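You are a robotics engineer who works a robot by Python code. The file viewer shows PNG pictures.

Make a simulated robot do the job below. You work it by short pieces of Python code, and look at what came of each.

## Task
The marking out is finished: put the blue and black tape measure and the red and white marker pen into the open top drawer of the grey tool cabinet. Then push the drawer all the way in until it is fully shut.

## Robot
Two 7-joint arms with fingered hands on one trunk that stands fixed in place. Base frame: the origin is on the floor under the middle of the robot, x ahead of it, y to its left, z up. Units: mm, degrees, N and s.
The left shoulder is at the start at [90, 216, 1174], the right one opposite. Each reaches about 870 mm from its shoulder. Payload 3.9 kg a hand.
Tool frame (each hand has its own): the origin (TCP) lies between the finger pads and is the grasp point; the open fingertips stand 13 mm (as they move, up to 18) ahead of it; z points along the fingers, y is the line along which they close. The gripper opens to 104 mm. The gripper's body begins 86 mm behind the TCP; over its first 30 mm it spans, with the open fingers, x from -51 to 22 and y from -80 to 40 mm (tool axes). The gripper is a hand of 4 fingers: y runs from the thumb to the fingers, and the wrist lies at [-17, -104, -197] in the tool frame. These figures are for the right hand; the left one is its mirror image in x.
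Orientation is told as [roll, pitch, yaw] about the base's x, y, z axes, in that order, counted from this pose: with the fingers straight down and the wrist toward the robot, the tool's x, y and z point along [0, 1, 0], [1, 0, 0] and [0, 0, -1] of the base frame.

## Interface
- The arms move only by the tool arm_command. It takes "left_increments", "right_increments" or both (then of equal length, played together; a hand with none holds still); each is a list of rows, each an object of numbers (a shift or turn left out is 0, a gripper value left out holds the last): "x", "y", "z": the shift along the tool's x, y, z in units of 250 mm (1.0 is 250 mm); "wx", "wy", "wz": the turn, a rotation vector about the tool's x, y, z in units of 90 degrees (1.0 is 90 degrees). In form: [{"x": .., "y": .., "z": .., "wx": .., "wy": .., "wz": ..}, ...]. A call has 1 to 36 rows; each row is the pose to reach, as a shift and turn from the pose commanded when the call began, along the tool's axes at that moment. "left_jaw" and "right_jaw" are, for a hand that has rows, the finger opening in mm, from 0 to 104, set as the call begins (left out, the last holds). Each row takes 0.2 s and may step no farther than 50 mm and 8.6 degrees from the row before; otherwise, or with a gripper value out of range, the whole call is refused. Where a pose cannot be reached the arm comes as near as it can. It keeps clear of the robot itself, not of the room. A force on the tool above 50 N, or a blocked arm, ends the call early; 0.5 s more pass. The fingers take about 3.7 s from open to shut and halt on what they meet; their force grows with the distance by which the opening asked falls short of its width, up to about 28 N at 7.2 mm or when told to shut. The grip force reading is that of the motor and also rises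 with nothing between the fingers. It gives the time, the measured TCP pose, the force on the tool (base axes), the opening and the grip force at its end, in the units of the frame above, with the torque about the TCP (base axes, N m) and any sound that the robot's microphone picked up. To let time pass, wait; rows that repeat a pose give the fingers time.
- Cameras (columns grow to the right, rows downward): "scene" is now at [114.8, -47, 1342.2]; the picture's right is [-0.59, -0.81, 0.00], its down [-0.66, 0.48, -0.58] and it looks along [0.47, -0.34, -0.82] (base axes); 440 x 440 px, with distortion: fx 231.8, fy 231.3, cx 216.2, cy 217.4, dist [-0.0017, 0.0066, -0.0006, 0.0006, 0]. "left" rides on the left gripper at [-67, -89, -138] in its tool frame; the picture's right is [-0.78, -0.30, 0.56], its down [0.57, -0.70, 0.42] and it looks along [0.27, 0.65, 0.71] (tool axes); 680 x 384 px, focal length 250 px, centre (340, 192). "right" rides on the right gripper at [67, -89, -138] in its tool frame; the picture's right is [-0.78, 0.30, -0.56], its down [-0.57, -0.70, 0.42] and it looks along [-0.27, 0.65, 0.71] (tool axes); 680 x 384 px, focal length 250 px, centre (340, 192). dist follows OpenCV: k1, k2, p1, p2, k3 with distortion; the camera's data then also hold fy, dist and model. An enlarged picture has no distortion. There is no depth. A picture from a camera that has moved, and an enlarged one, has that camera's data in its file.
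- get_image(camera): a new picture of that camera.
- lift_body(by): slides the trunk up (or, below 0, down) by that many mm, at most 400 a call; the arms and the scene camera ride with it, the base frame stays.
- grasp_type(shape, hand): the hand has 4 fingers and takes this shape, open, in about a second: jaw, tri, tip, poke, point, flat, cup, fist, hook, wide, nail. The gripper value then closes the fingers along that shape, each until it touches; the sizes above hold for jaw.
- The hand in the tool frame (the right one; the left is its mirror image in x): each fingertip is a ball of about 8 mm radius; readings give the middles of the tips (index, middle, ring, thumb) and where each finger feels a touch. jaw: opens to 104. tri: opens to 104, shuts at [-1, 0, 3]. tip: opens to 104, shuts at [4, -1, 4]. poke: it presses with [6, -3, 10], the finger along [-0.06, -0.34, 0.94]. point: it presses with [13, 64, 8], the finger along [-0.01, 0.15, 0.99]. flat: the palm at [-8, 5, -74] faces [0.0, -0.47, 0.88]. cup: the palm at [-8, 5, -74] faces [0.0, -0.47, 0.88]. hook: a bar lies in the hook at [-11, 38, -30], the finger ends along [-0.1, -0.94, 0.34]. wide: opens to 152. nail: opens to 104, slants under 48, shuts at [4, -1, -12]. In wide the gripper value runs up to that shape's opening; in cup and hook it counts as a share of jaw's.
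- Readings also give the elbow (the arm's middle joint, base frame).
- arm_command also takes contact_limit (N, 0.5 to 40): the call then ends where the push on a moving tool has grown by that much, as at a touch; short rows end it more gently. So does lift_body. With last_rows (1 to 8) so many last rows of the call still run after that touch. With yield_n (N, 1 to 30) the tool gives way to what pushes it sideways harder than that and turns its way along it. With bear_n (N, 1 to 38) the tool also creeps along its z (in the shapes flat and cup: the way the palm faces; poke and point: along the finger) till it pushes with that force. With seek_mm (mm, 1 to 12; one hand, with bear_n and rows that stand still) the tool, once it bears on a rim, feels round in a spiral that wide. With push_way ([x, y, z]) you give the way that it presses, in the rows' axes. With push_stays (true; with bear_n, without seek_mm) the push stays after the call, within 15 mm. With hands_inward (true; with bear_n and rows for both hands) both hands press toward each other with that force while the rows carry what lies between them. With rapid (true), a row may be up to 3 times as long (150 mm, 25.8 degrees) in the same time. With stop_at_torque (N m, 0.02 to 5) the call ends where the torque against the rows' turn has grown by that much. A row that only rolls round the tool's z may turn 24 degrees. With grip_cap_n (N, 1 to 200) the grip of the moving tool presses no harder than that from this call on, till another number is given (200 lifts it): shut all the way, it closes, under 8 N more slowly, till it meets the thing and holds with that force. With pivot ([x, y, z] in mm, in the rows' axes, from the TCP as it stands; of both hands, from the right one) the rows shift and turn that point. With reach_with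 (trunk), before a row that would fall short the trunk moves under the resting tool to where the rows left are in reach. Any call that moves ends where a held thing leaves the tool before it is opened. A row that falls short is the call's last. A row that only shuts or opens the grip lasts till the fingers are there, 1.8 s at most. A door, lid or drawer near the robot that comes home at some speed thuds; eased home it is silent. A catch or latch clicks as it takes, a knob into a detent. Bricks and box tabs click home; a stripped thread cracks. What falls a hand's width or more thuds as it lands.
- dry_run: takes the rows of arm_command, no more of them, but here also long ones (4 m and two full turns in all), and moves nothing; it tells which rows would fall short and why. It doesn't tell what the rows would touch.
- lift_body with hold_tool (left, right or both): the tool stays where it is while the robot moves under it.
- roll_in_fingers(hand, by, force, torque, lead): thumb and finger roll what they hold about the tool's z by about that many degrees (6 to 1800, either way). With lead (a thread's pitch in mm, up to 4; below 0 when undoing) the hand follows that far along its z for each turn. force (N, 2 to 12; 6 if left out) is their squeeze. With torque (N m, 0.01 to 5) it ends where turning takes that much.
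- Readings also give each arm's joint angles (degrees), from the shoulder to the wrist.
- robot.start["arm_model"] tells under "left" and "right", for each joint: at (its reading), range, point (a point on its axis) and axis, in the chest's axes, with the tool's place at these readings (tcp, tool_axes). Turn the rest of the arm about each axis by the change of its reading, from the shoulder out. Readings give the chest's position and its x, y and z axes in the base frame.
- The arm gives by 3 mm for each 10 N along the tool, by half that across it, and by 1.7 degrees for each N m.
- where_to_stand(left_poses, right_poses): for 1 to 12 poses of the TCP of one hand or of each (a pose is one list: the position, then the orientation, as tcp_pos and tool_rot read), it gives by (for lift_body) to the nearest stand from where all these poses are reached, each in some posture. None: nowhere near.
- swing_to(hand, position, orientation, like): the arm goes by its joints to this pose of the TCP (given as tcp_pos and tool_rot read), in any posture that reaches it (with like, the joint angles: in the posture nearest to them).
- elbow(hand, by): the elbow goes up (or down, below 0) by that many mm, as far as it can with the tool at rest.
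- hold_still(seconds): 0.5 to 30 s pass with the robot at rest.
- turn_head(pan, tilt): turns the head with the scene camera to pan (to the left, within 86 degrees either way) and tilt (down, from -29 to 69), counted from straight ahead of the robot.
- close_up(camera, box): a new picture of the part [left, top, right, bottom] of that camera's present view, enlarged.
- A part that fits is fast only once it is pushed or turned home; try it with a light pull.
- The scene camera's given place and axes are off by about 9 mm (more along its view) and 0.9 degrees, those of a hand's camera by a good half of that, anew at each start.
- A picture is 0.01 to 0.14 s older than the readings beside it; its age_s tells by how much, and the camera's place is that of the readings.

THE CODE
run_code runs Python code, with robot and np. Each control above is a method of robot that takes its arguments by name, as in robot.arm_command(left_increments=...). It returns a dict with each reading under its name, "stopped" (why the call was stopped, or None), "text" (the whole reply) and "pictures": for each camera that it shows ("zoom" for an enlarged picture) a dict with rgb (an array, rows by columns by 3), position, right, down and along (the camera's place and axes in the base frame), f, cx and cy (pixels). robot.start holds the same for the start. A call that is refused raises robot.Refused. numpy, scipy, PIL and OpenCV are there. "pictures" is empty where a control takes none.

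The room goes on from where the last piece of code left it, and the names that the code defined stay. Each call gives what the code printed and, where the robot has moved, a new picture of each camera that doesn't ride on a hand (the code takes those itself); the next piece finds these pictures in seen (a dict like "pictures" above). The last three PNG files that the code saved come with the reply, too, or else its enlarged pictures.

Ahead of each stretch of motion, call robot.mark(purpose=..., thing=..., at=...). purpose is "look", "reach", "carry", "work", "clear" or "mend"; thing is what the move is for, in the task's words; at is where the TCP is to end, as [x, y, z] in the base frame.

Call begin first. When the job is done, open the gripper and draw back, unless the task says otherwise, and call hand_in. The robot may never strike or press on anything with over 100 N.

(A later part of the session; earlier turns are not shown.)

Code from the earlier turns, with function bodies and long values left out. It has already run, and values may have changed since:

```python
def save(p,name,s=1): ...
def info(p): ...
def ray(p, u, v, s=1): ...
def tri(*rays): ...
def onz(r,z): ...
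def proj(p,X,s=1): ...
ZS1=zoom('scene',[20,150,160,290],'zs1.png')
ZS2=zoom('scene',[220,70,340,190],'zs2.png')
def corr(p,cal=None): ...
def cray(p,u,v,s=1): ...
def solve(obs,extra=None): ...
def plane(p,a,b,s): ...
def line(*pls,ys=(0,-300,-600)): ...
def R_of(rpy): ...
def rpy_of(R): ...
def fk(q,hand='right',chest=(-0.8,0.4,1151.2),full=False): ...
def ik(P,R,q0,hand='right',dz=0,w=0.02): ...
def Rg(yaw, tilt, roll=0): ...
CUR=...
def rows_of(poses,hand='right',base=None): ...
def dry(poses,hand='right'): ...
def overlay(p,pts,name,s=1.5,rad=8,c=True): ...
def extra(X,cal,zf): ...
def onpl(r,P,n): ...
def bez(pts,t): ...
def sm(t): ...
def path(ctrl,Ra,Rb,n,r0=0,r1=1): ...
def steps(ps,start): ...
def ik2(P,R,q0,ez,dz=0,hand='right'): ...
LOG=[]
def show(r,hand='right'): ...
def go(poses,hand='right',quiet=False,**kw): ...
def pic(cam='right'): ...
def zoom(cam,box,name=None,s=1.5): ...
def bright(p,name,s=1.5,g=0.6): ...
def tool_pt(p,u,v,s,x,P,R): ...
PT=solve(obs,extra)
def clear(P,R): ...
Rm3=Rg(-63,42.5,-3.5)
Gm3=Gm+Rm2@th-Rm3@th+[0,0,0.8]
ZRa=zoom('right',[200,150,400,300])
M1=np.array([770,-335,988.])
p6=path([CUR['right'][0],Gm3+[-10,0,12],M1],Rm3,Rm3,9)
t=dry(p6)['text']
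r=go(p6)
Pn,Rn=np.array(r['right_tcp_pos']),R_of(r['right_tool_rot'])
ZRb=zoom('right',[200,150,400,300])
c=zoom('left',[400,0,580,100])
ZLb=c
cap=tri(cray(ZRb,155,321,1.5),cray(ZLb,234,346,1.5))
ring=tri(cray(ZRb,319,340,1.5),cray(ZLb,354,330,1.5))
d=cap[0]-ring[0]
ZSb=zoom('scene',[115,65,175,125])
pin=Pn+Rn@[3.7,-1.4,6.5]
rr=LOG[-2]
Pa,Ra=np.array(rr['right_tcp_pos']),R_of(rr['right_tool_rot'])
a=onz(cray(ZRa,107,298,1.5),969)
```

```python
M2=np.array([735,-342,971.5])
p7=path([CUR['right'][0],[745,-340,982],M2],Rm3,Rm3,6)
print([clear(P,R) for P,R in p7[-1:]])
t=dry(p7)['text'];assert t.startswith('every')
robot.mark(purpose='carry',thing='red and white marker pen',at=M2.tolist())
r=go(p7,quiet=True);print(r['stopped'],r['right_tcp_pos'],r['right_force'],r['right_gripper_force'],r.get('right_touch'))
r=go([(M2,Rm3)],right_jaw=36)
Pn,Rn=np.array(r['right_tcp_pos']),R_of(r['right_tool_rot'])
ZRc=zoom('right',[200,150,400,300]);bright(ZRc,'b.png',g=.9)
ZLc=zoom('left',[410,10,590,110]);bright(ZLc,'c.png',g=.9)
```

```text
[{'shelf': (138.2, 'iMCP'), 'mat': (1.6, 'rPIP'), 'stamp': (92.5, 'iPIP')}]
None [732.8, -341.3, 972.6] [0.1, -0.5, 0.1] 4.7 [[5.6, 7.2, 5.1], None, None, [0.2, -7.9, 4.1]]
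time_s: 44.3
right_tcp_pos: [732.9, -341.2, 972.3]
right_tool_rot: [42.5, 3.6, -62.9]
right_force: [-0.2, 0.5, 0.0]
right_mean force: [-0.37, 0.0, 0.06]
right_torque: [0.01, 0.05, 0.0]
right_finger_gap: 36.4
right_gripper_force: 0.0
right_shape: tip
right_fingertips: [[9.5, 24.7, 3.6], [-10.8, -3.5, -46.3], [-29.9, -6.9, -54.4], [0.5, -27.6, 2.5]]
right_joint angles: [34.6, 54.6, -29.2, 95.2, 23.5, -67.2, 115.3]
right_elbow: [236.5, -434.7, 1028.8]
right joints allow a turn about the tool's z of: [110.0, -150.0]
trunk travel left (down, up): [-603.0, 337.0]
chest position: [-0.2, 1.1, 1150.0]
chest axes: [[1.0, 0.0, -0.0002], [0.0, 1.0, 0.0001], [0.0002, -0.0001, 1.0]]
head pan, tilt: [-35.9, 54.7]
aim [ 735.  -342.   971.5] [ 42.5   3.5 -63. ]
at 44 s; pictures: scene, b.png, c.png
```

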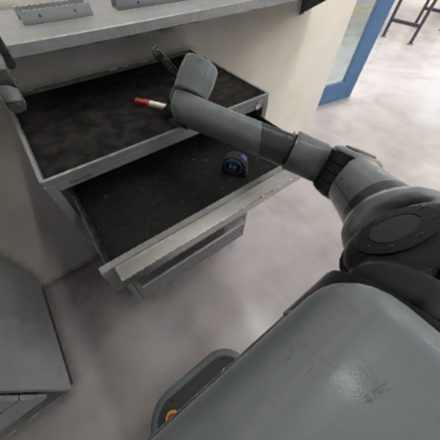

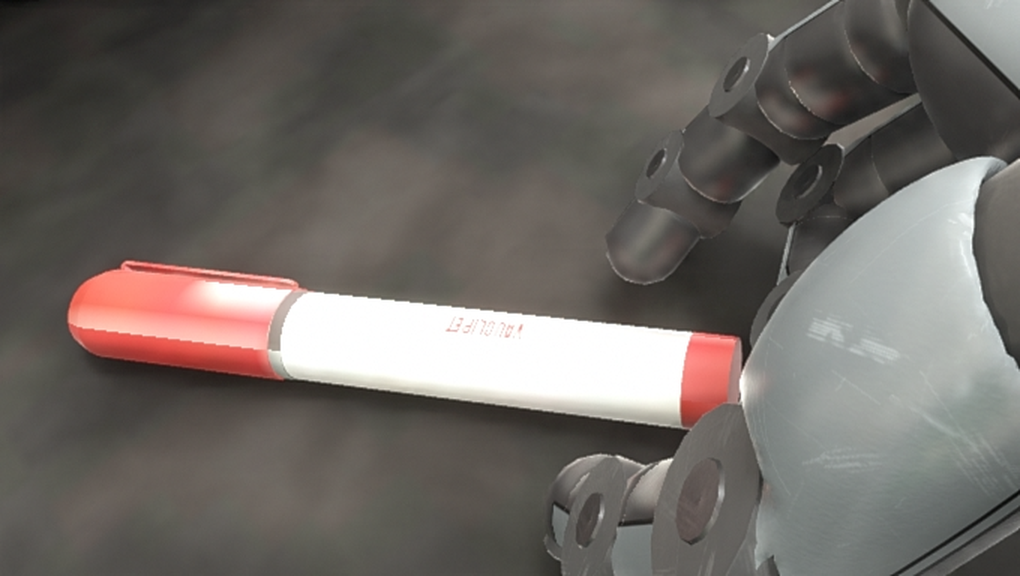

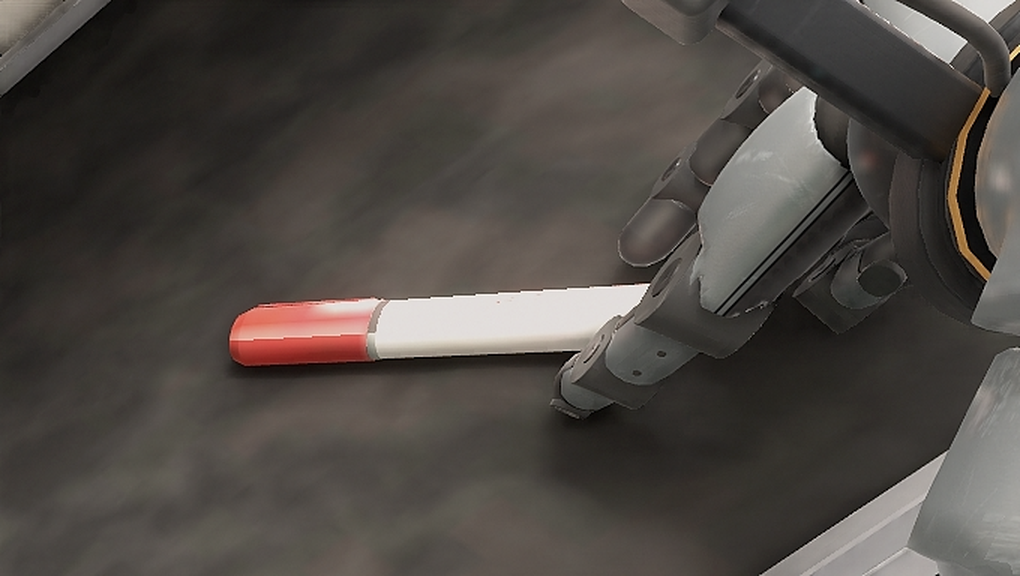

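```python
e0=onz(cray(ZRc,733,385,1.5),968.5);e1=onz(cray(ZRc,74,313,1.5),969.5);md=e1-e0;md[2]=0;Lm=np.linalg.norm(md);md/=Lm
ang=np.degrees(np.arctan2(md[1],md[0]));print(e0,e1,Lm,ang,onz(cray(ZLc,233,337,1.5),969.5))
mc=(e0+e1)/2+md*1
Rm4=Rg(ang-90-12,12,-2);Gm4=mc-Rm4@[4,-1,3];Gm4[2]=972.3;Gm4+= [1.8,-0.6,0]
p8=path([CUR['right'][0],M2+md*5+[0,0,10],Gm4-md*5+[0,0,10],Gm4],Rm3,Rm4,10,0,.8)
for P,R in p8:
    n=np.array([-md[1],md[0],0])
    print(P,clear(P,R),[((P+R@np.array(t)-mc)@n).round(1) for t in ([9.5,24.7,3.6],[.5,-27.6,2.5])],(P+R@[-11,4.5,-25.6])[2].round(1))
t=dry(p8)['text'];print(steps(p8,CUR['right']),t);assert t.startswith('every')
robot.mark(purpose='reach',thing='red and white marker pen',at=Gm4.tolist())
r=go(p8)
Pn,Rn=np.array(r['right_tcp_pos']),R_of(r['right_tool_rot']);tp=[Pn+Rn@np.array(t) for t in r['right_fingertips']];print(tp)
a=zoom('right',[200,170,400,320]);bright(a,'b.png',g=.9)
c=zoom('left',[410,10,590,110]);bright(c,'c.png',g=.9)
```

```text
[ 721.  -350.   968.5] [ 838.  -274.   969.5] 139.4953451731668 32.98934139377779 [ 839.  -280.6  969.5]
[ 735.7 -341.5  972.8] {'shelf': (135.3, 'iMCP'), 'mat': (4.0, 'rPIP'), 'stamp': (92.5, 'iPIP')} [np.float64(-26.7), np.float64(26.3)] 984.5
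[ 738.6 -339.7  975.3] {'shelf': (127.5, 'iMCP'), 'mat': (7.7, 'thumb'), 'stamp': (92.4, 'iPIP')} [np.float64(-26.8), np.float64(26.2)] 988.5
[ 743.4 -336.6  977.4] {'shelf': (116.5, 'iMCP'), 'mat': (9.7, 'thumb'), 'stamp': (92.7, 'iPIP')} [np.float64(-27.0), np.float64(26.1)] 992.7
[ 749.7 -332.7  978.8] {'shelf': (104.1, 'iMCP'), 'mat': (10.8, 'itip'), 'stamp': (93.7, 'iPIP')} [np.float64(-27.2), np.float64(25.9)] 996.3
[ 756.6 -328.4  979.4] {'shelf': (84.7, 'cam'), 'mat': (10.6, 'itip'), 'stamp': (95.8, 'iPIP')} [np.float64(-27.4), np.float64(25.7)] 998.9
[ 763.5 -324.   979.1] {'shelf': (64.0, 'cam'), 'mat': (9.7, 'itip'), 'stamp': (98.7, 'iPIP')} [np.float64(-27.5), np.float64(25.5)] 1000.3
[ 769.7 -320.1  978. ] {'shelf': (48.2, 'cam'), 'mat': (8.1, 'itip'), 'stamp': (101.9, 'iPIP')} [np.float64(-27.7), np.float64(25.4)] 1000.2
[ 774.7 -317.   976. ] {'shelf': (39.6, 'cam'), 'mat': (6.0, 'itip'), 'stamp': (104.3, 'mPIP')} [np.float64(-27.7), np.float64(25.3)] 998.6
[ 777.5 -315.1  973.6] {'shelf': (36.7, 'cam'), 'mat': (3.6, 'itip'), 'stamp': (105.3, 'mPIP')} [np.float64(-27.8), np.float64(25.3)] 996.2
[ 778.3 -314.7  972.3] {'shelf': (36.0, 'cam'), 'mat': (2.3, 'itip'), 'stamp': (105.6, 'mPIP')} [np.float64(-27.8), np.float64(25.3)] 994.9
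(np.float64(8.164048370034926), 5.65953062743933) every row is in reach
right fingertips at the last pose, as now bent (base frame): [[795.0, -334.0, 970.0], [757.0, -320.0, 1016.0], [737.0, -324.0, 1020.0], [767.0, -289.0, 971.0]]
time_s: 46.7
right_tcp_pos: [777.0, -314.6, 972.5]
right_tool_rot: [11.8, 2.0, -68.8]
right_force: [-0.2, 0.2, -0.1]
right_torque: [-0.02, -0.04, -0.02]
right_finger_gap: 36.6
right_gripper_force: 0.0
right_shape: tip
right_fingertips: [[9.5, 24.7, 3.6], [-10.8, -3.5, -46.3], [-29.9, -6.9, -54.4], [0.5, -27.6, 2.5]]
right_touch: [[4.2, 26.3, 12.9], -, -, -]
right_joint angles: [66.8, 37.2, -46.1, 56.9, 31.5, -89.3, 96.9]
right_elbow: [353.4, -319.6, 1096.0]
right joints allow a turn about the tool's z of: [20.0, -120.0]
trunk travel left (down, up): [-603.0, 337.0]
chest position: [-0.2, 1.2, 1150.0]
chest axes: [[1.0, 0.0, -0.0002], [0.0, 1.0, 0.0], [0.0002, 0.0, 1.0]]
head pan, tilt: [-35.9, 54.7]
aim [ 778.3 -314.7  972.3] [ 12.   2. -69.]
[array([ 795.3, -333.9,  970.1]), array([ 757.6, -320. , 1015.7]), array([ 737.4, -324.3, 1019.8]), array([ 767.9, -288.4,  971.1])]
at 47 s; pictures: scene, b.png, c.png
```

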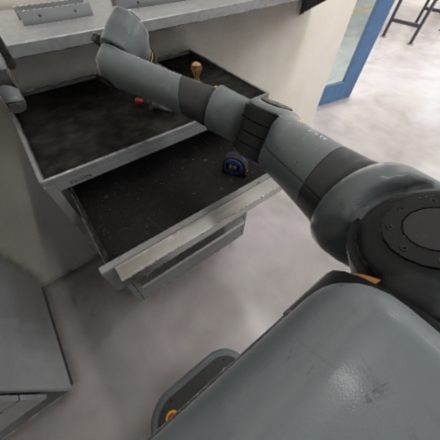

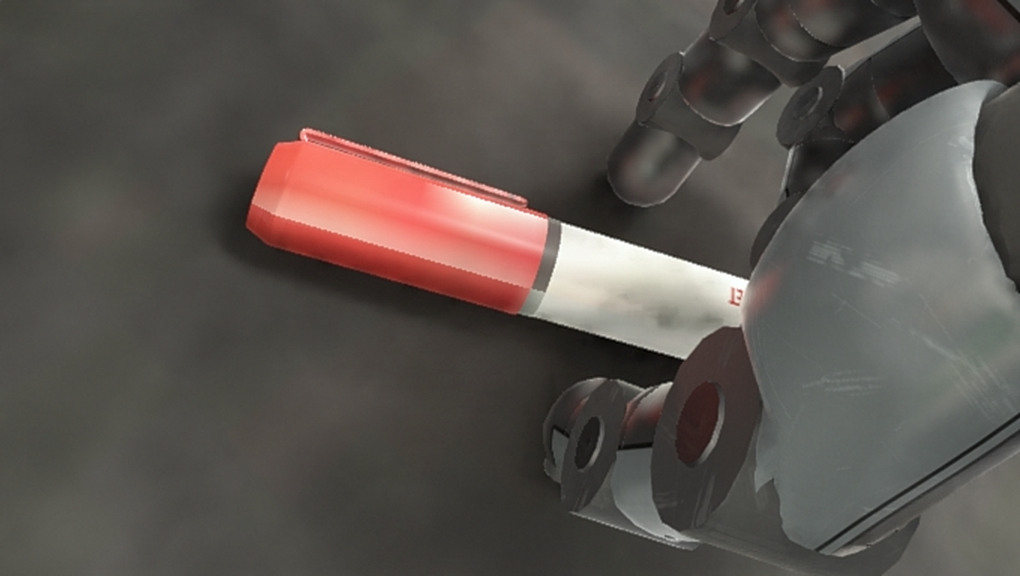

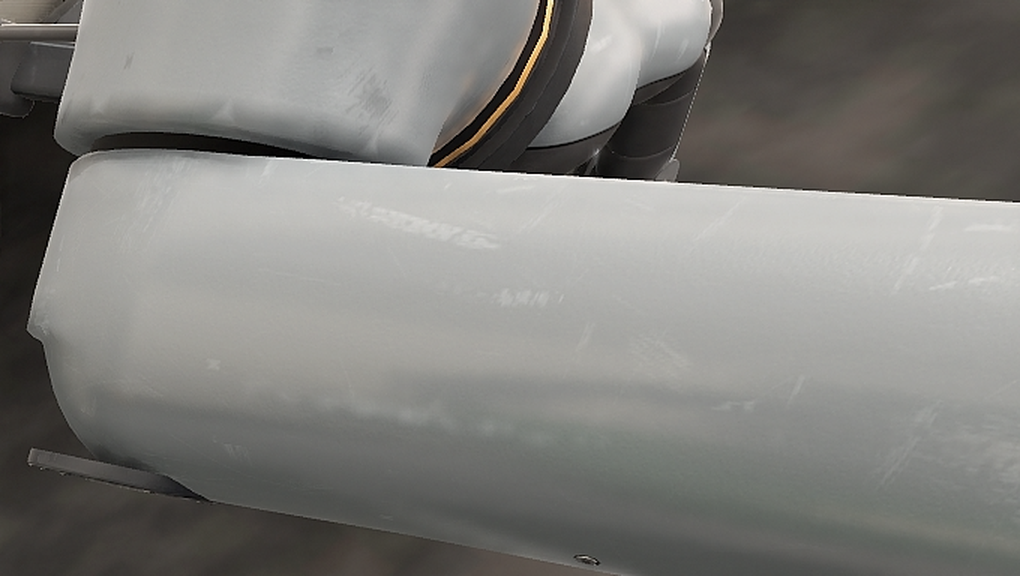

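```python
r=go([(Gm4,Rm4)],right_jaw=0,grip_cap_n=12)
Pn,Rn=np.array(r['right_tcp_pos']),R_of(r['right_tool_rot']);tp=[Pn+Rn@np.array(t) for t in r['right_fingertips']];print(tp)
ZRd=zoom('right',[200,170,400,320]);bright(ZRd,'b.png',g=.9)
Rd2=Rg(-62,12,-2);Dm=np.array([515,-275,876.])
p9=path([Gm4,Gm4+[-3,0,60],[650,-300,1025],[505,-275,1050],[515,-275,1000],Dm],Rm4,Rd2,18,0.15,0.8)
for P,R in p9: print(P,end=' ')
print(dry(p9+[(Dm-[0,0,14],Rd2)])['text'])
```

```text
time_s: 48.6
right_tcp_pos: [776.8, -315.0, 972.3]
right_tool_rot: [11.8, 2.0, -68.8]
right_force: [1.0, -0.5, 0.8]
right_mean force: [0.32, -0.09, 0.57]
right_torque: [-0.01, -0.01, -0.04]
right_finger_gap: 11.4
right_gripper_force: 11.7
right_shape: tip
right_fingertips: [[7.8, 9.5, 4.4], [-11.3, -4.7, -51.4], [-30.4, -7.5, -59.2], [-2.0, -16.5, 2.7]]
right_touch: [[6.2, 5.2, 5.2], -, -, [-0.7, -10.5, 3.3]]
right_joint angles: [66.7, 37.3, -46.1, 56.9, 31.5, -89.3, 97.0]
right_elbow: [352.2, -321.4, 1101.8]
right joints allow a turn about the tool's z of: [20.0, -120.0]
trunk travel left (down, up): [-603.0, 337.0]
chest position: [-0.2, 1.2, 1150.0]
chest axes: [[1.0, 0.0001, -0.0001], [-0.0001, 1.0, 0.0], [0.0001, 0.0, 1.0]]
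head pan, tilt: [-35.9, 54.7]
aim [ 778.3 -314.7  972.3] [ 12.   2. -69.]
[array([ 788.2, -320.7,  969.3]), array([ 755.6, -320. , 1020.4]), array([ 735.7, -324.8, 1024.3]), array([ 769.5, -300. ,  969.8])]
[ 777.9 -314.6  975.8] [ 774.8 -314.3  985.4] [ 764.6 -313.1  997.3] [ 746.8 -310.9 1007.5] [ 723.4 -307.8 1015.1] [ 696.1 -304.1 1020.6] [ 666.1 -299.8 1024.1] [ 634.3 -295.1 1025.3] [ 601.7 -290.  1023.6] [ 569.8 -284.9 1017.1] [ 541.8 -280.2 1002.4] [ 524.1 -277.   978. ] [ 517.3 -275.6  950.9] [ 515.3 -275.2  926.2] [ 514.9 -275.   905.5] [ 515.  -275.   889.6] [ 515.  -275.   879.5] [ 515. -275.  876.] every row is in reach
right fingertips at the last pose, as now bent (base frame): [[526.0, -280.0, 860.0], [493.0, -283.0, 910.0], [474.0, -290.0, 915.0], [504.0, -262.0, 861.0]]
at 49 s; pictures: scene, b.png
```

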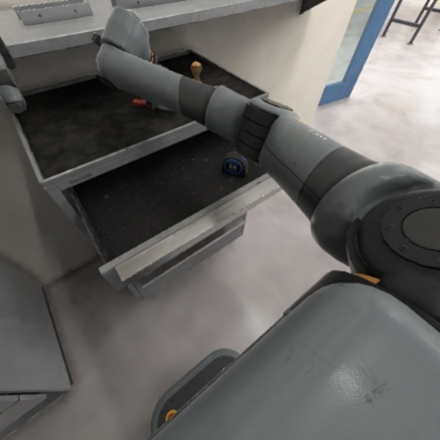

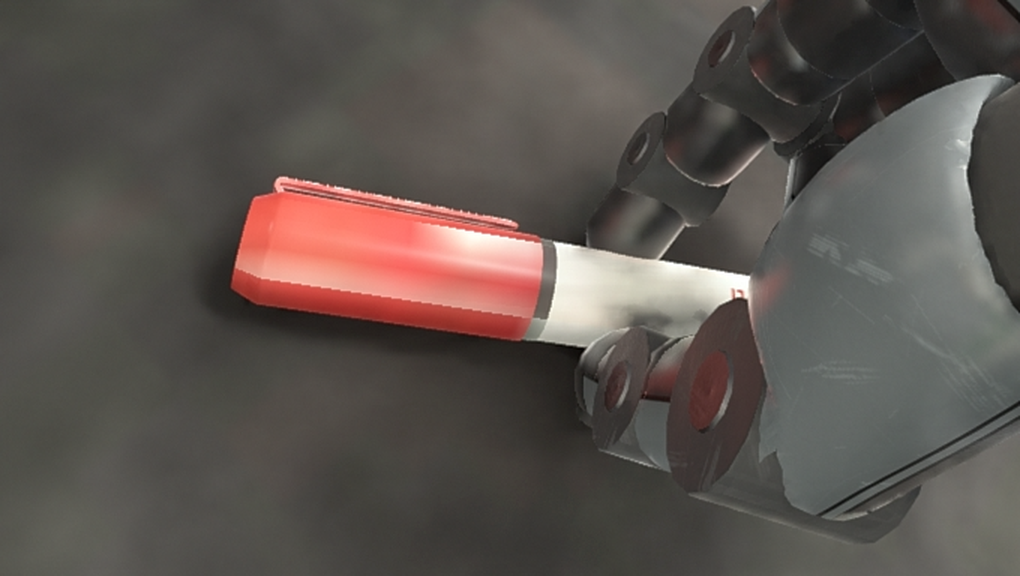

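```python
robot.mark(purpose='carry',thing='red and white marker pen',at=[515,-275,865])
r=go(p9)
ZRe=zoom('right',[200,170,400,320]);bright(ZRe,'b.png',g=.9)
c=zoom('left',[480,100,680,230]);bright(c,'c.png',g=.8)
```

```text
time_s: 52.7
right_tcp_pos: [513.7, -274.8, 877.3]
right_tool_rot: [12.0, 2.1, -61.7]
right_force: [0.3, 0.4, 0.2]
right_torque: [0.01, 0.03, -0.02]
right_finger_gap: 9.2
right_gripper_force: 12.0
right_shape: tip
right_fingertips: [[7.9, 9.6, 3.7], [-10.5, -2.7, -58.1], [-30.5, -3.2, -64.7], [-0.1, -16.5, 2.8]]
right_touch: [[5.2, 4.8, 4.8], -, -, [1.2, -11.7, 4.2]]
right_joint angles: [32.4, 74.3, -51.7, 132.2, 33.6, -94.9, 129.4]
right_elbow: [191.1, -480.6, 1089.2]
right joints allow a turn about the tool's z of: [50.0, -90.0]
trunk travel left (down, up): [-603.0, 337.0]
chest position: [-0.1, 1.2, 1149.6]
chest axes: [[1.0, 0.0, -0.0002], [0.0, 1.0, 0.0001], [0.0002, -0.0001, 1.0]]
head pan, tilt: [-35.9, 54.7]
aim [ 515. -275.  876.] [ 12.   2. -62.]
at 53 s; pictures: scene, b.png, c.png
```

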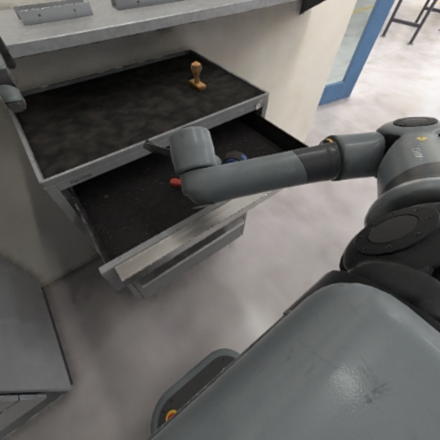

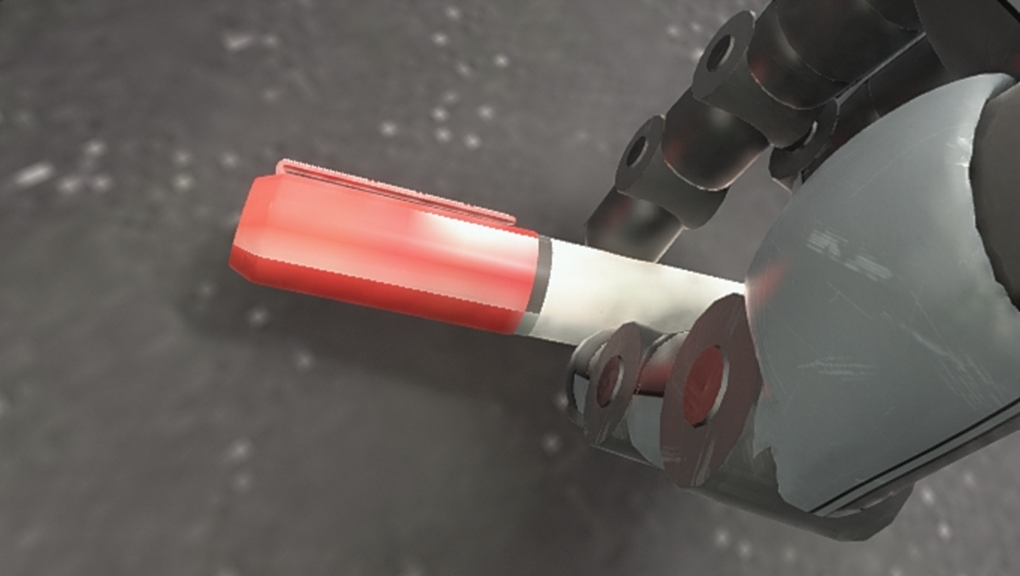

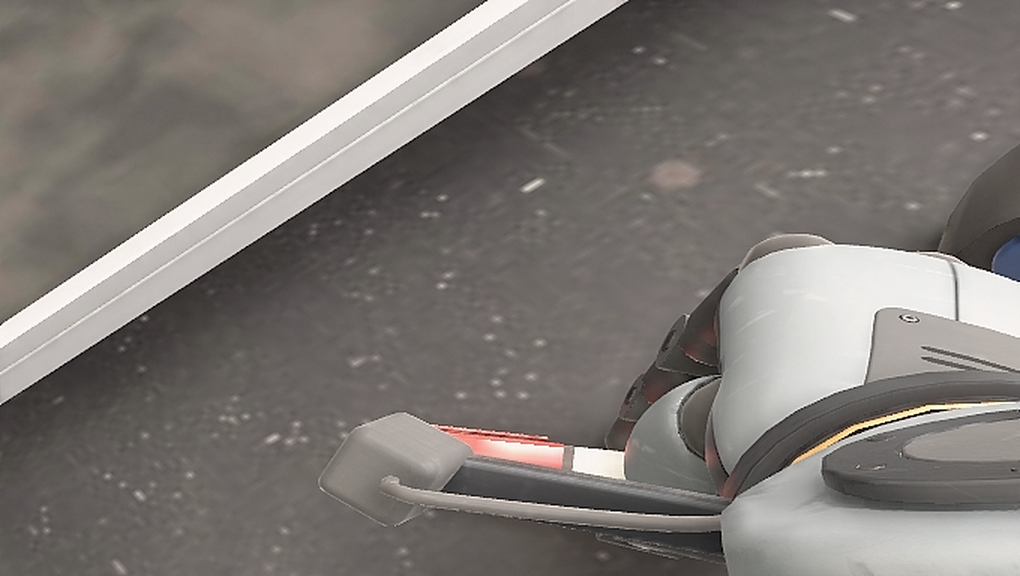

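```python
ps=[(Dm-[0,0,d],Rd2) for d in (4,8,10.5,12,13)]
r=go(ps,contact_limit=2.5,quiet=True);print(r['stopped'],r['right_tcp_pos'],r['right_force'],r.get('right_touch'))
if r['stopped']: CUR['right']=(np.array([515,-275,r['right_tcp_pos'][2]]),Rd2)
robot.mark(purpose='clear',thing='red and white marker pen',at=[515,-275,1030])
r=go([(CUR['right'][0]+[0,0,1],Rd2)],right_jaw=36)
ZRf=zoom('right',[200,170,400,320]);bright(ZRf,'b.png',g=.9)
print('handle bottom',onpl(cray(ZS2,776,677,2),np.array([346.5,0,0]),np.array([1.,0,0])),PT['hRo'])
print('handle L top',onz(cray(ZS1,645,831,2),930),'panel L',onz(cray(ZS1,510,783,2),933),onz(cray(ZS1,493,742,2),933))
for y in (-300,-350,-400,-470):
    print(y,robot.where_to_stand(right_poses=[[280,y,870,0,0,0],[560,y,870,0,0,0],[280,y,950,0,0,0]])['text'])
Rp=Rg(0,0,0)
for lift in (0,120,180,240):
  for y in (-300,-360,-420,-480):
    dz=np.array([0,0,-lift]);st=CUR['right'][0]+[0,0,lift]
    pp=path([st,[500,-280,max(1000,st[2])],[270,y,1030],[265,y,950],[280,y,872]],Rd2,Rp,16,0.1,.8)+[(np.array([560,y,872.]),Rp)]
    print(lift,y,dry([(P+dz,R) for P,R in pp])['text'].split('\n')[0][:170])
```

```text
None [513.1, -276.2, 864.7] [0.6, 0.2, 1.9] [[5.4, 4.9, 4.9], None, None, [0.7, -9.8, 4.3]]
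time_s: 54.6
right_tcp_pos: [513.0, -276.2, 864.6]
right_tool_rot: [12.0, 2.2, -61.7]
right_force: [-0.6, 0.3, 2.6]
right_torque: [0.04, -0.02, 0.02]
right_finger_gap: 12.5
right_gripper_force: 0.1
right_shape: tip
right_fingertips: [[7.3, 11.1, 5.2], [-10.5, -2.7, -58.1], [-30.5, -3.2, -64.7], [-0.1, -18.0, 2.9]]
right_touch: [[4.5, 10.0, 10.8], -, -, [1.0, -11.7, 4.0]]
right_joint angles: [31.4, 73.7, -52.7, 131.2, 31.8, -93.8, 129.7]
right_elbow: [190.7, -480.0, 1082.8]
right joints allow a turn about the tool's z of: [50.0, -90.0]
trunk travel left (down, up): [-603.0, 337.0]
chest position: [-0.8, 0.9, 1150.7]
chest axes: [[1.0, 0.0, 0.0001], [0.0, 1.0, -0.0001], [-0.0001, 0.0001, 1.0]]
head pan, tilt: [-35.9, 54.7]
aim [ 515. -275.  864.] [ 12.   2. -62.]
handle bottom [ 346.5 -590.3  907.7] [ 346.9 -588.4  930. ]
handle L top [345.2  -9.3 930. ] panel L [379.5  15.4 933. ] [394.5  14.8 933. ]
-300 by: 200.0
-350 by: 100.0
-400 by: 0.0
-470 by: 0.0
0 -300 right hand would fall short: row 7, 8, 9, 10, 11, 12, 13, 14, 15, 16, 17 (row 7: the arm would meet the robot's body; short by 5.0 mm and 1.0 degrees; another posture of 
0 -360 right hand would fall short: row 7, 8, 9, 10, 11, 12, 13, 14, 15, 16, 17 (row 7: the arm would meet the robot's body; short by 4.0 mm and 1.0 degrees; another posture of 
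0 -420 right hand would fall short: row 8, 9, 10, 11, 12, 13, 14, 15, 16, 17 (row 8: the arm would meet the robot's body; short by 38.0 mm and 8.0 degrees; another posture of th
0 -480 right hand would fall short: row 8, 9, 10, 11, 12, 13, 14, 15, 16, 17 (row 8: the arm would meet the robot's body; short by 32.0 mm and 7.0 degrees; another posture of th
120 -300 right hand would fall short: row 7, 8, 9, 10, 11, 12, 13, 14, 15, 16, 17 (row 7: the arm would meet the robot's body; short by 17.0 mm and 5.0 degrees; another posture of
120 -360 right hand would fall short: row 7, 8, 9, 10, 11, 12, 13, 14, 15, 16, 17 (row 7: the arm would meet the robot's body; short by 15.0 mm and 4.0 degrees; another posture of
120 -420 right hand would fall short: row 7, 8, 9, 10, 11, 12, 13, 14, 15, 16, 17 (row 7: the arm would meet the robot's body; short by 9.0 mm and 2.0 degrees; another posture of 
120 -480 right hand would fall short: row 8, 9, 10, 11, 12, 13, 14, 15, 16 (row 8: the arm would meet the robot's body; short by 26.0 mm and 6.0 degrees; another posture of the ar
180 -300 right hand would fall short: row 7, 8, 9, 10, 11, 12, 13, 14, 15, 16 (row 7: the arm would meet the robot's body; short by 4.0 mm and 1.0 degrees; another posture of the 
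180 -360 right hand would fall short: row 8, 9, 10, 11, 12, 13, 14, 15, 16 (row 8: the arm would meet the robot's body; short by 32.0 mm and 8.0 degrees; another posture of the ar
180 -420 right hand would fall short: row 8, 9, 10, 11, 12, 13 (row 8: the arm would meet the robot's body; short by 18.0 mm and 5.0 degrees; another posture of the arm reaches th
180 -480 every row is in reach
240 -300 every row is in reach
240 -360 every row is in reach
240 -420 every row is in reach
240 -480 every row is in reach
at 55 s; pictures: scene, b.png
```

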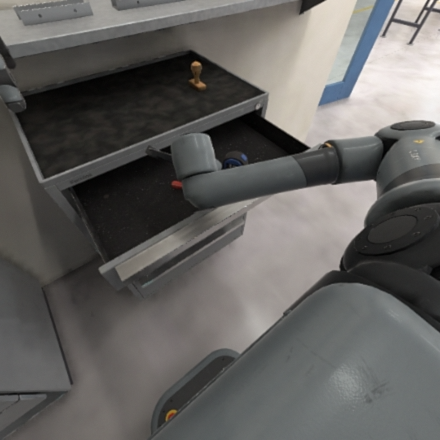

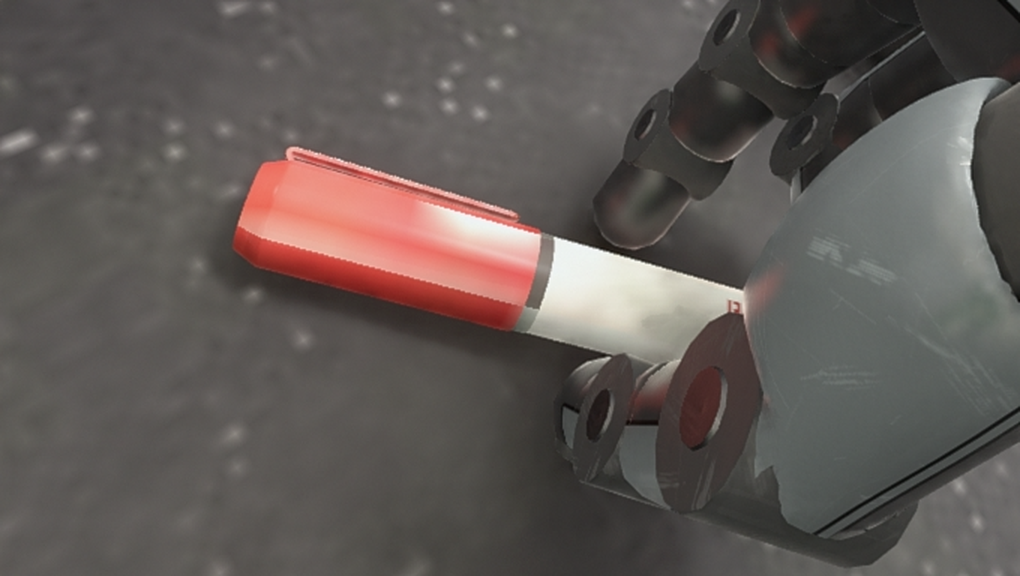

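```python
a=zoom('right',[200,170,400,320]);bright(a,'b.png',g=.9)
print(dry([CUR['right']])['text'])
```

```text
every row is in reach
right fingertips at the last pose, as now bent (base frame): [[535.0, -295.0, 862.0], [494.0, -284.0, 913.0], [474.0, -290.0, 916.0], [500.0, -248.0, 863.0]]
at 55 s; pictures: scene, b.png
```

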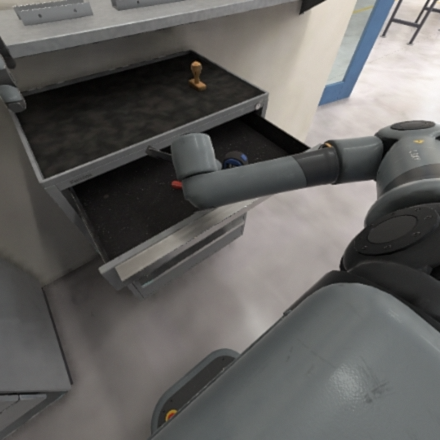

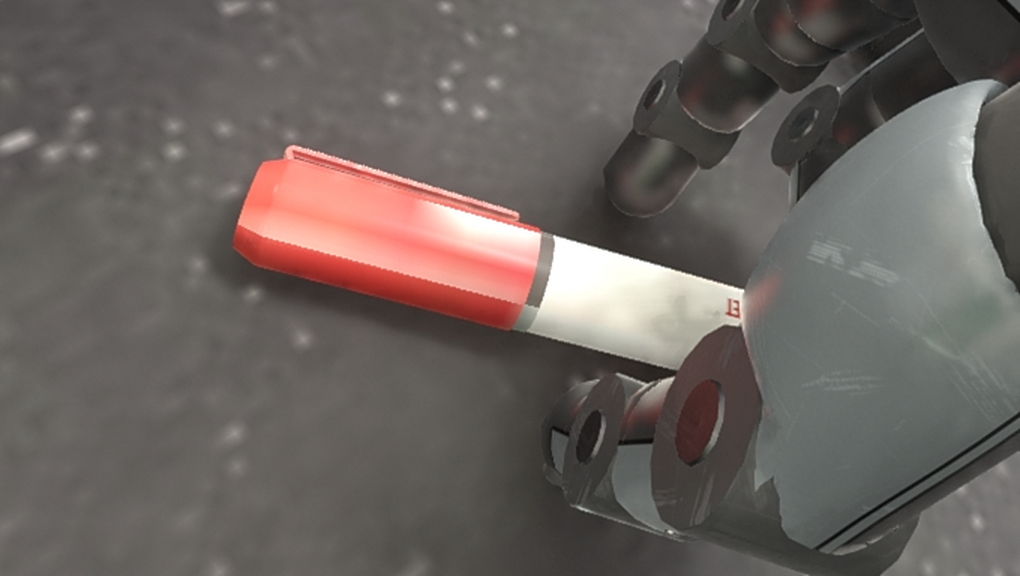

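```python
robot.mark(purpose='clear',thing='red and white marker pen',at=[515,-275,1104])
r=robot.lift_body(by=240);print(r['stopped'],r['right_tcp_pos'],r['left_tcp_pos'])
CUR['right']=(CUR['right'][0]+[0,0,240],Rd2);CUR['left']=(CUR['left'][0]+[0,0,240],CUR['left'][1])
robot.mark(purpose='reach',thing='top drawer',at=[285,-340,870])
r=robot.grasp_type(shape='fist',hand='right');show(r)
R7=pic();bright(R7,'a.png')
c=zoom('scene',[90,100,290,300]);bright(c,'c.png',2,.8)
```

```text
None [514.8, -275.7, 1104.2] [497.0, -25.3, 1444.1]
time_s: 60.3
right_tcp_pos: [513.2, -275.3, 1103.8]
right_tool_rot: [12.0, 2.1, -61.7]
right_force: [-1.4, 0.0, -0.2]
right_torque: [0.0, 0.0, -0.01]
right_finger_gap: 0.1
right_gripper_force: 0.0
right_shape: fist
right_fingertips: [[8.1, -4.3, -53.5], [-11.2, -8.4, -51.2], [-29.5, -9.9, -56.6], [23.6, 19.2, -18.8]]
right_joint angles: [32.1, 74.0, -53.4, 131.2, 32.1, -93.5, 130.0]
right_elbow: [192.5, -483.9, 1325.7]
trunk travel left (down, up): [-843.0, 97.0]
chest position: [1.5, -0.1, 1390.5]
chest axes: [[1.0, 0.0, -0.0001], [0.0, 1.0, 0.0], [0.0001, 0.0, 1.0]]
head pan, tilt: [-35.9, 54.7]
at 60 s; pictures: scene, a.png, c.png
```

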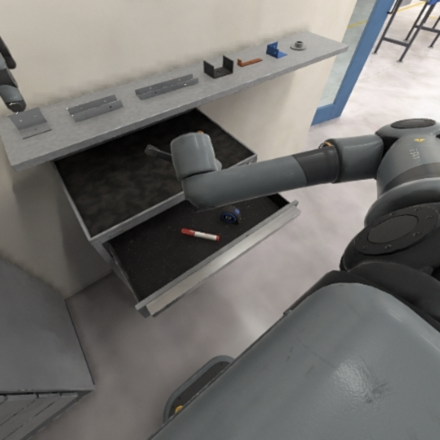

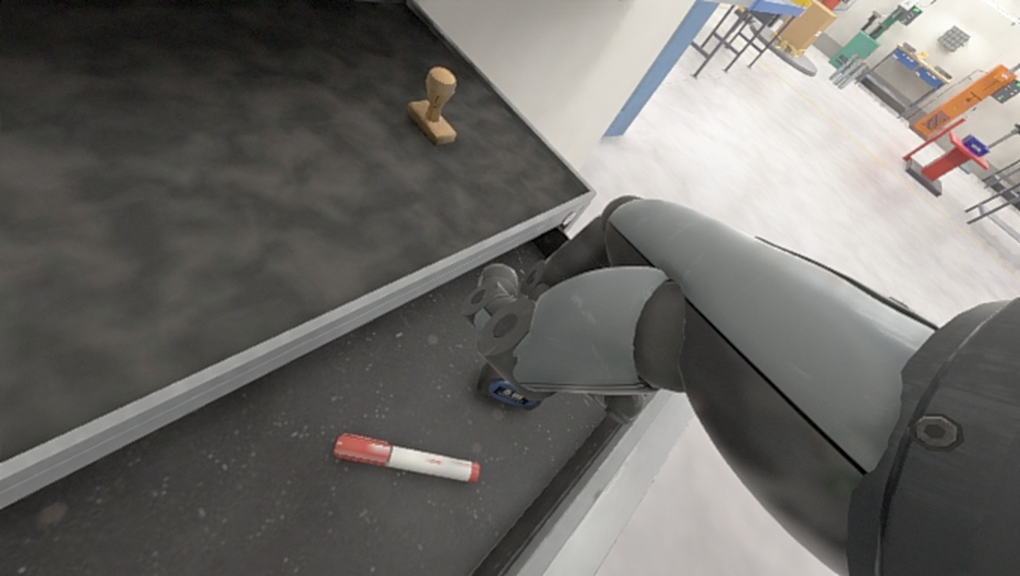

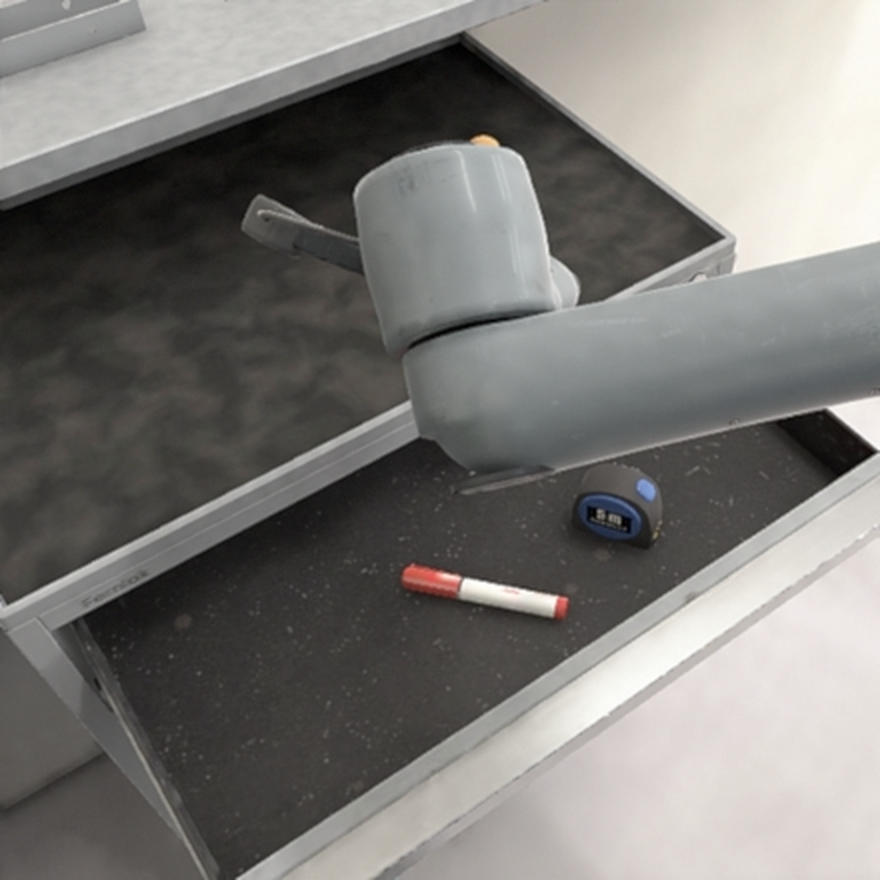

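```python
A=np.array([290,-330,868.])
pp=path([CUR['right'][0],[330,-335,1060],[262,-335,1010],[272,-330,900],A],Rd2,Rp,17,0,.8)
for P,R in pp:
    cs=np.array([P+R@[x,y,z] for x in(-51,32) for y in(-52,42) for z in(-129,-10)]);print(P,cs[:,0].max().round(),cs[:,2].min().round(),end=' | ')
B=np.array([520,-330,868.])
push=path([A,B],Rp,Rp,19)
t=dry(pp+push[1::2]+[(np.array([565,-330,868.]),Rp)])['text'];print(steps(pp,CUR['right']),t);assert t.startswith('every')
robot.mark(purpose='reach',thing='top drawer',at=A.tolist())
r=go(pp,quiet=True);print(r['stopped'],r['right_tcp_pos'],r['right_tool_rot'],r['right_force'])
if not r['stopped'] and np.linalg.norm(np.array(r['right_tcp_pos'])-A)<6:
    robot.mark(purpose='work',thing='top drawer',at=[556,-330,868])
    r=go(push)
R8=pic();bright(R8,'a.png')
c=zoom('scene',[70,130,270,330]);bright(c,'c.png',2,.8)
```

```text
[ 511.4 -276.2 1103.1] 558.0 1101.0 | [ 501.3 -279.4 1100.7] 549.0 1099.0 | [ 485.6 -284.3 1096.6] 534.0 1096.0 | [ 465.  -290.6 1091. ] 515.0 1092.0 | [ 440.7 -297.7 1083.6] 492.0 1086.0 | [ 413.6 -305.1 1074. ] 465.0 1077.0 | [ 384.9 -312.5 1061.9] 436.0 1066.0 | [ 356.  -319.2 1046.4] 407.0 1052.0 | [ 329.  -324.8 1026.7] 378.0 1033.0 | [ 306.2 -328.7 1002.6] 353.0 1010.0 | [ 290.2 -330.7  975. ] 335.0 984.0 | [ 281.7 -331.3  946.6] 325.0 956.0 | [ 279.2 -331.1  920.3] 321.0 930.0 | [ 280.9 -330.6  898.2] 323.0 908.0 | [ 284.5 -330.2  881.6] 326.0 892.0 | [ 288.3 -330.   871.4] 330.0 881.0 | [ 290. -330.  868.] 332.0 878.0 | (np.float64(33.89660003069741), 6.952769110125862) right hand would fall short: row 8, 9, 10, 11 (row 8: the arm would meet the robot's body; short by 5.0 mm and 1.0 degrees; another posture of the arm reaches the last pose; with reach_with the robot looks for a place from which the rows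 are in reach)
right fingertips at the last pose, as now bent (base frame): [[559.0, -322.0, 922.0], [556.0, -341.0, 919.0], [554.0, -360.0, 925.0], [583.0, -306.0, 887.0]]
Traceback (most recent call last):
  File "code37", line 8, in <module>
    t=dry(pp+push[1::2]+[(np.array([565,-330,868.]),Rp)])['text'];print(steps(pp,CUR['right']),t);assert t.startswith('every')
                                                                                                         ~~~~~~~~~~~~^^^^^^^^^
AssertionError
at 60 s; pictures: scene
```

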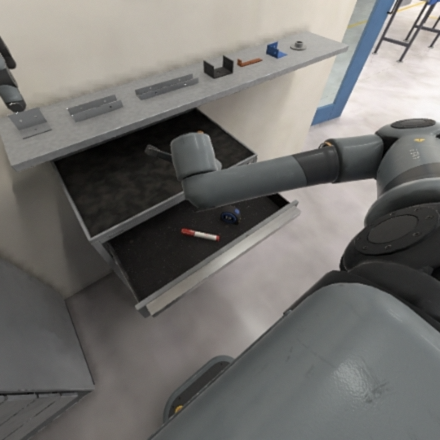

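```python
def hclear(pp):
    m=1e9
    for (P0,R0_),(P1,R1_) in zip(pp,pp[1:]):
      for s in (0,.33,.66):
        P=P0*(1-s)+P1*s
        for c in [P+R0_@[x,y,z] for x in(-51,32) for y in(-52,0,42) for z in(-80,-45,-10)]:
            m=min(m,np.hypot(max(346-c[0],0),max(c[2]-933,0)))
    return round(m,1)
opts={}
for y,ym,z1,z2 in [(-330,-380,1020,1000),(-330,-420,1030,1000),(-350,-400,1020,1000),(-350,-430,1030,1010),(-370,-420,1030,1010)]:
    A=np.array([290,y,868.])
    pp=path([CUR['right'][0],[420,ym,z1],[255,ym,z2],[270,y,905],A],Rd2,Rp,17,0,.8)
    push=path([A,np.array([520,y,868.])],Rp,Rp,19);opts[(y,ym)]=(A,pp,push)
    print(y,ym,hclear(pp[:-2]),dry(pp+push[1::2]+[(np.array([565,y,868.]),Rp)])['text'].split('\n')[0][:150])
```

```text
-330 -380 19.6 every row is in reach
-330 -420 19.8 every row is in reach
-350 -400 19.5 every row is in reach
-350 -430 20.4 every row is in reach
-370 -420 20.4 every row is in reach
at 60 s; pictures: scene
```

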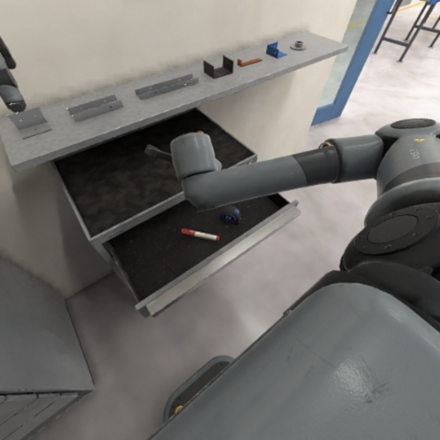

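```python
A,pp,push=opts[(-350,-400)];print(steps(pp,CUR['right']))
robot.mark(purpose='reach',thing='top drawer',at=A.tolist())
r=go(pp,quiet=True);print(r['stopped'],r['right_tcp_pos'],r['right_tool_rot'],r['right_force'])
if not r['stopped'] and np.linalg.norm(np.array(r['right_tcp_pos'])-A)<6:
    robot.mark(purpose='work',thing='top drawer',at=[556,-350,868])
    r=go(push)
R8=pic();bright(R8,'a.png',g=.9)
c=zoom('scene',[70,130,270,330]);bright(c,'c.png',2,.9)
```

```text
(np.float64(34.331863368054684), 6.952769110125862)
None [287.2, -350.3, 869.4] [0.3, 0.1, 0.2] [-0.2, 0.5, -0.3]
time_s: 68.2
right_tcp_pos: [517.9, -349.5, 869.4]
right_tool_rot: [0.3, -0.2, 0.1]
right_force: [-3.1, 0.2, 0.3]
right_torque: [-0.03, -0.23, -0.09]
right_finger_gap: 0.1
right_gripper_force: 0.1
right_shape: fist
right_fingertips: [[7.9, -4.8, -55.8], [-11.0, -6.8, -56.1], [-30.3, -10.4, -61.4], [20.7, 16.5, -17.8]]
right_touch: [-, [-10.9, 37.7, -60.1], -, -]
right_joint angles: [31.6, 71.4, -84.6, 90.1, -4.4, -21.8, 101.2]
right_elbow: [185.3, -480.5, 1302.6]
right joints allow a turn about the tool's z of: [170.0, -110.0]
trunk travel left (down, up): [-843.0, 97.0]
chest position: [-1.0, -1.6, 1389.8]
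chest axes: [[1.0, 0.0001, 0.0004], [-0.0001, 1.0, 0.0], [-0.0004, 0.0, 1.0]]
head pan, tilt: [-35.9, 54.7]
aim [ 520. -350.  868.] [0. 0. 0.]
at 68 s; pictures: scene, a.png, c.png
```

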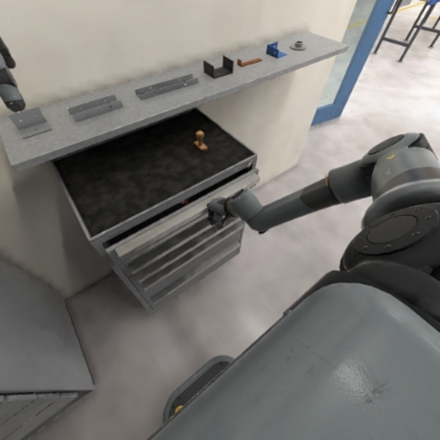

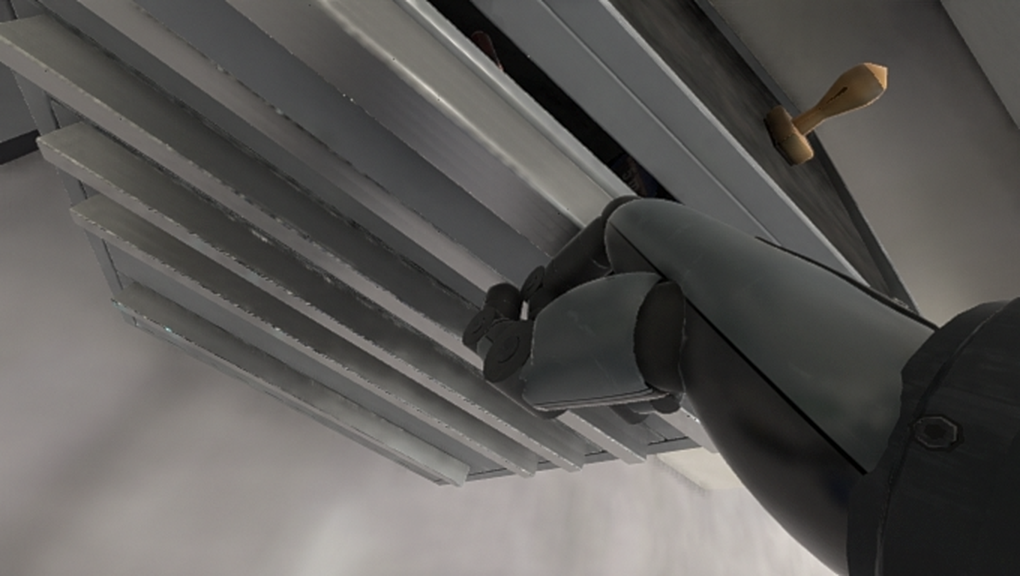

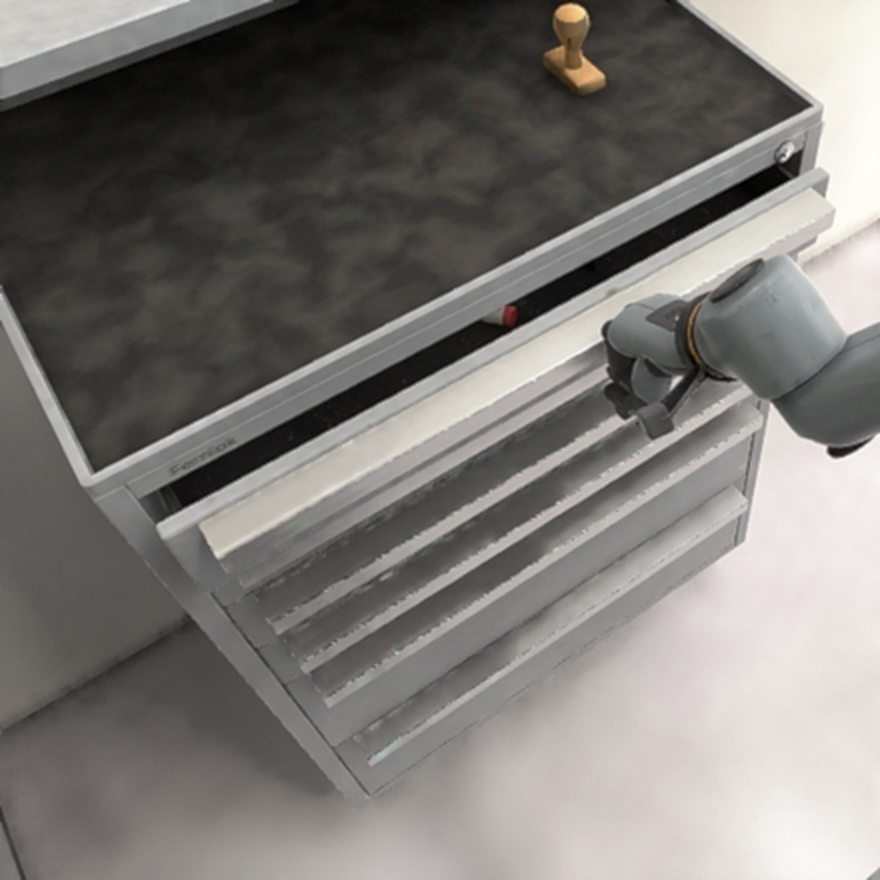

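```python
ps=[(np.array([x,-350,868.]),Rp) for x in (525,530,535,540,545,550,554,557,560,562,564,566,568,570,572,574)]
r=go(ps,contact_limit=16)
R9=pic();bright(R9,'a.png',g=.9)
ZSc=zoom('scene',[80,215,140,275]);bright(ZSc,'b.png',2,.9)
ZSd=zoom('scene',[215,140,275,200]);bright(ZSd,'c.png',2,.9)
```

```text
time_s: 71.7
right_tcp_pos: [557.5, -349.4, 867.3]
right_tool_rot: [-0.1, -1.1, 0.2]
right_force: [-8.4, 0.7, -0.2]
right_torque: [-0.02, -0.5, -0.06]
right_finger_gap: 0.1
right_gripper_force: 0.0
right_shape: fist
right_fingertips: [[7.9, -4.8, -55.8], [-12.0, -7.1, -55.1], [-30.3, -10.4, -61.4], [20.7, 16.5, -17.8]]
right_touch: [-, [-10.3, 38.3, -59.8], -, -]
right_joint angles: [36.0, 66.5, -85.8, 82.8, 1.2, -20.1, 96.8]
right_elbow: [204.1, -462.7, 1291.3]
right joints allow a turn about the tool's z of: [140.0, -80.0]
trunk travel left (down, up): [-842.0, 98.0]
chest position: [-1.6, -0.3, 1390.3]
chest axes: [[1.0, 0.0003, 0.0013], [-0.0003, 1.0, 0.0], [-0.0013, 0.0, 1.0]]
head pan, tilt: [-35.9, 54.7]
heard: click
stopped in row 15 (right hand): the force on the tool changed by as much as was asked; the commanded pose now lies on the row's line, as far along as the tool got
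aim [ 574. -350.  868.] [0. 0. 0.]
at 72 s; pictures: scene, a.png, b.png, c.png
```

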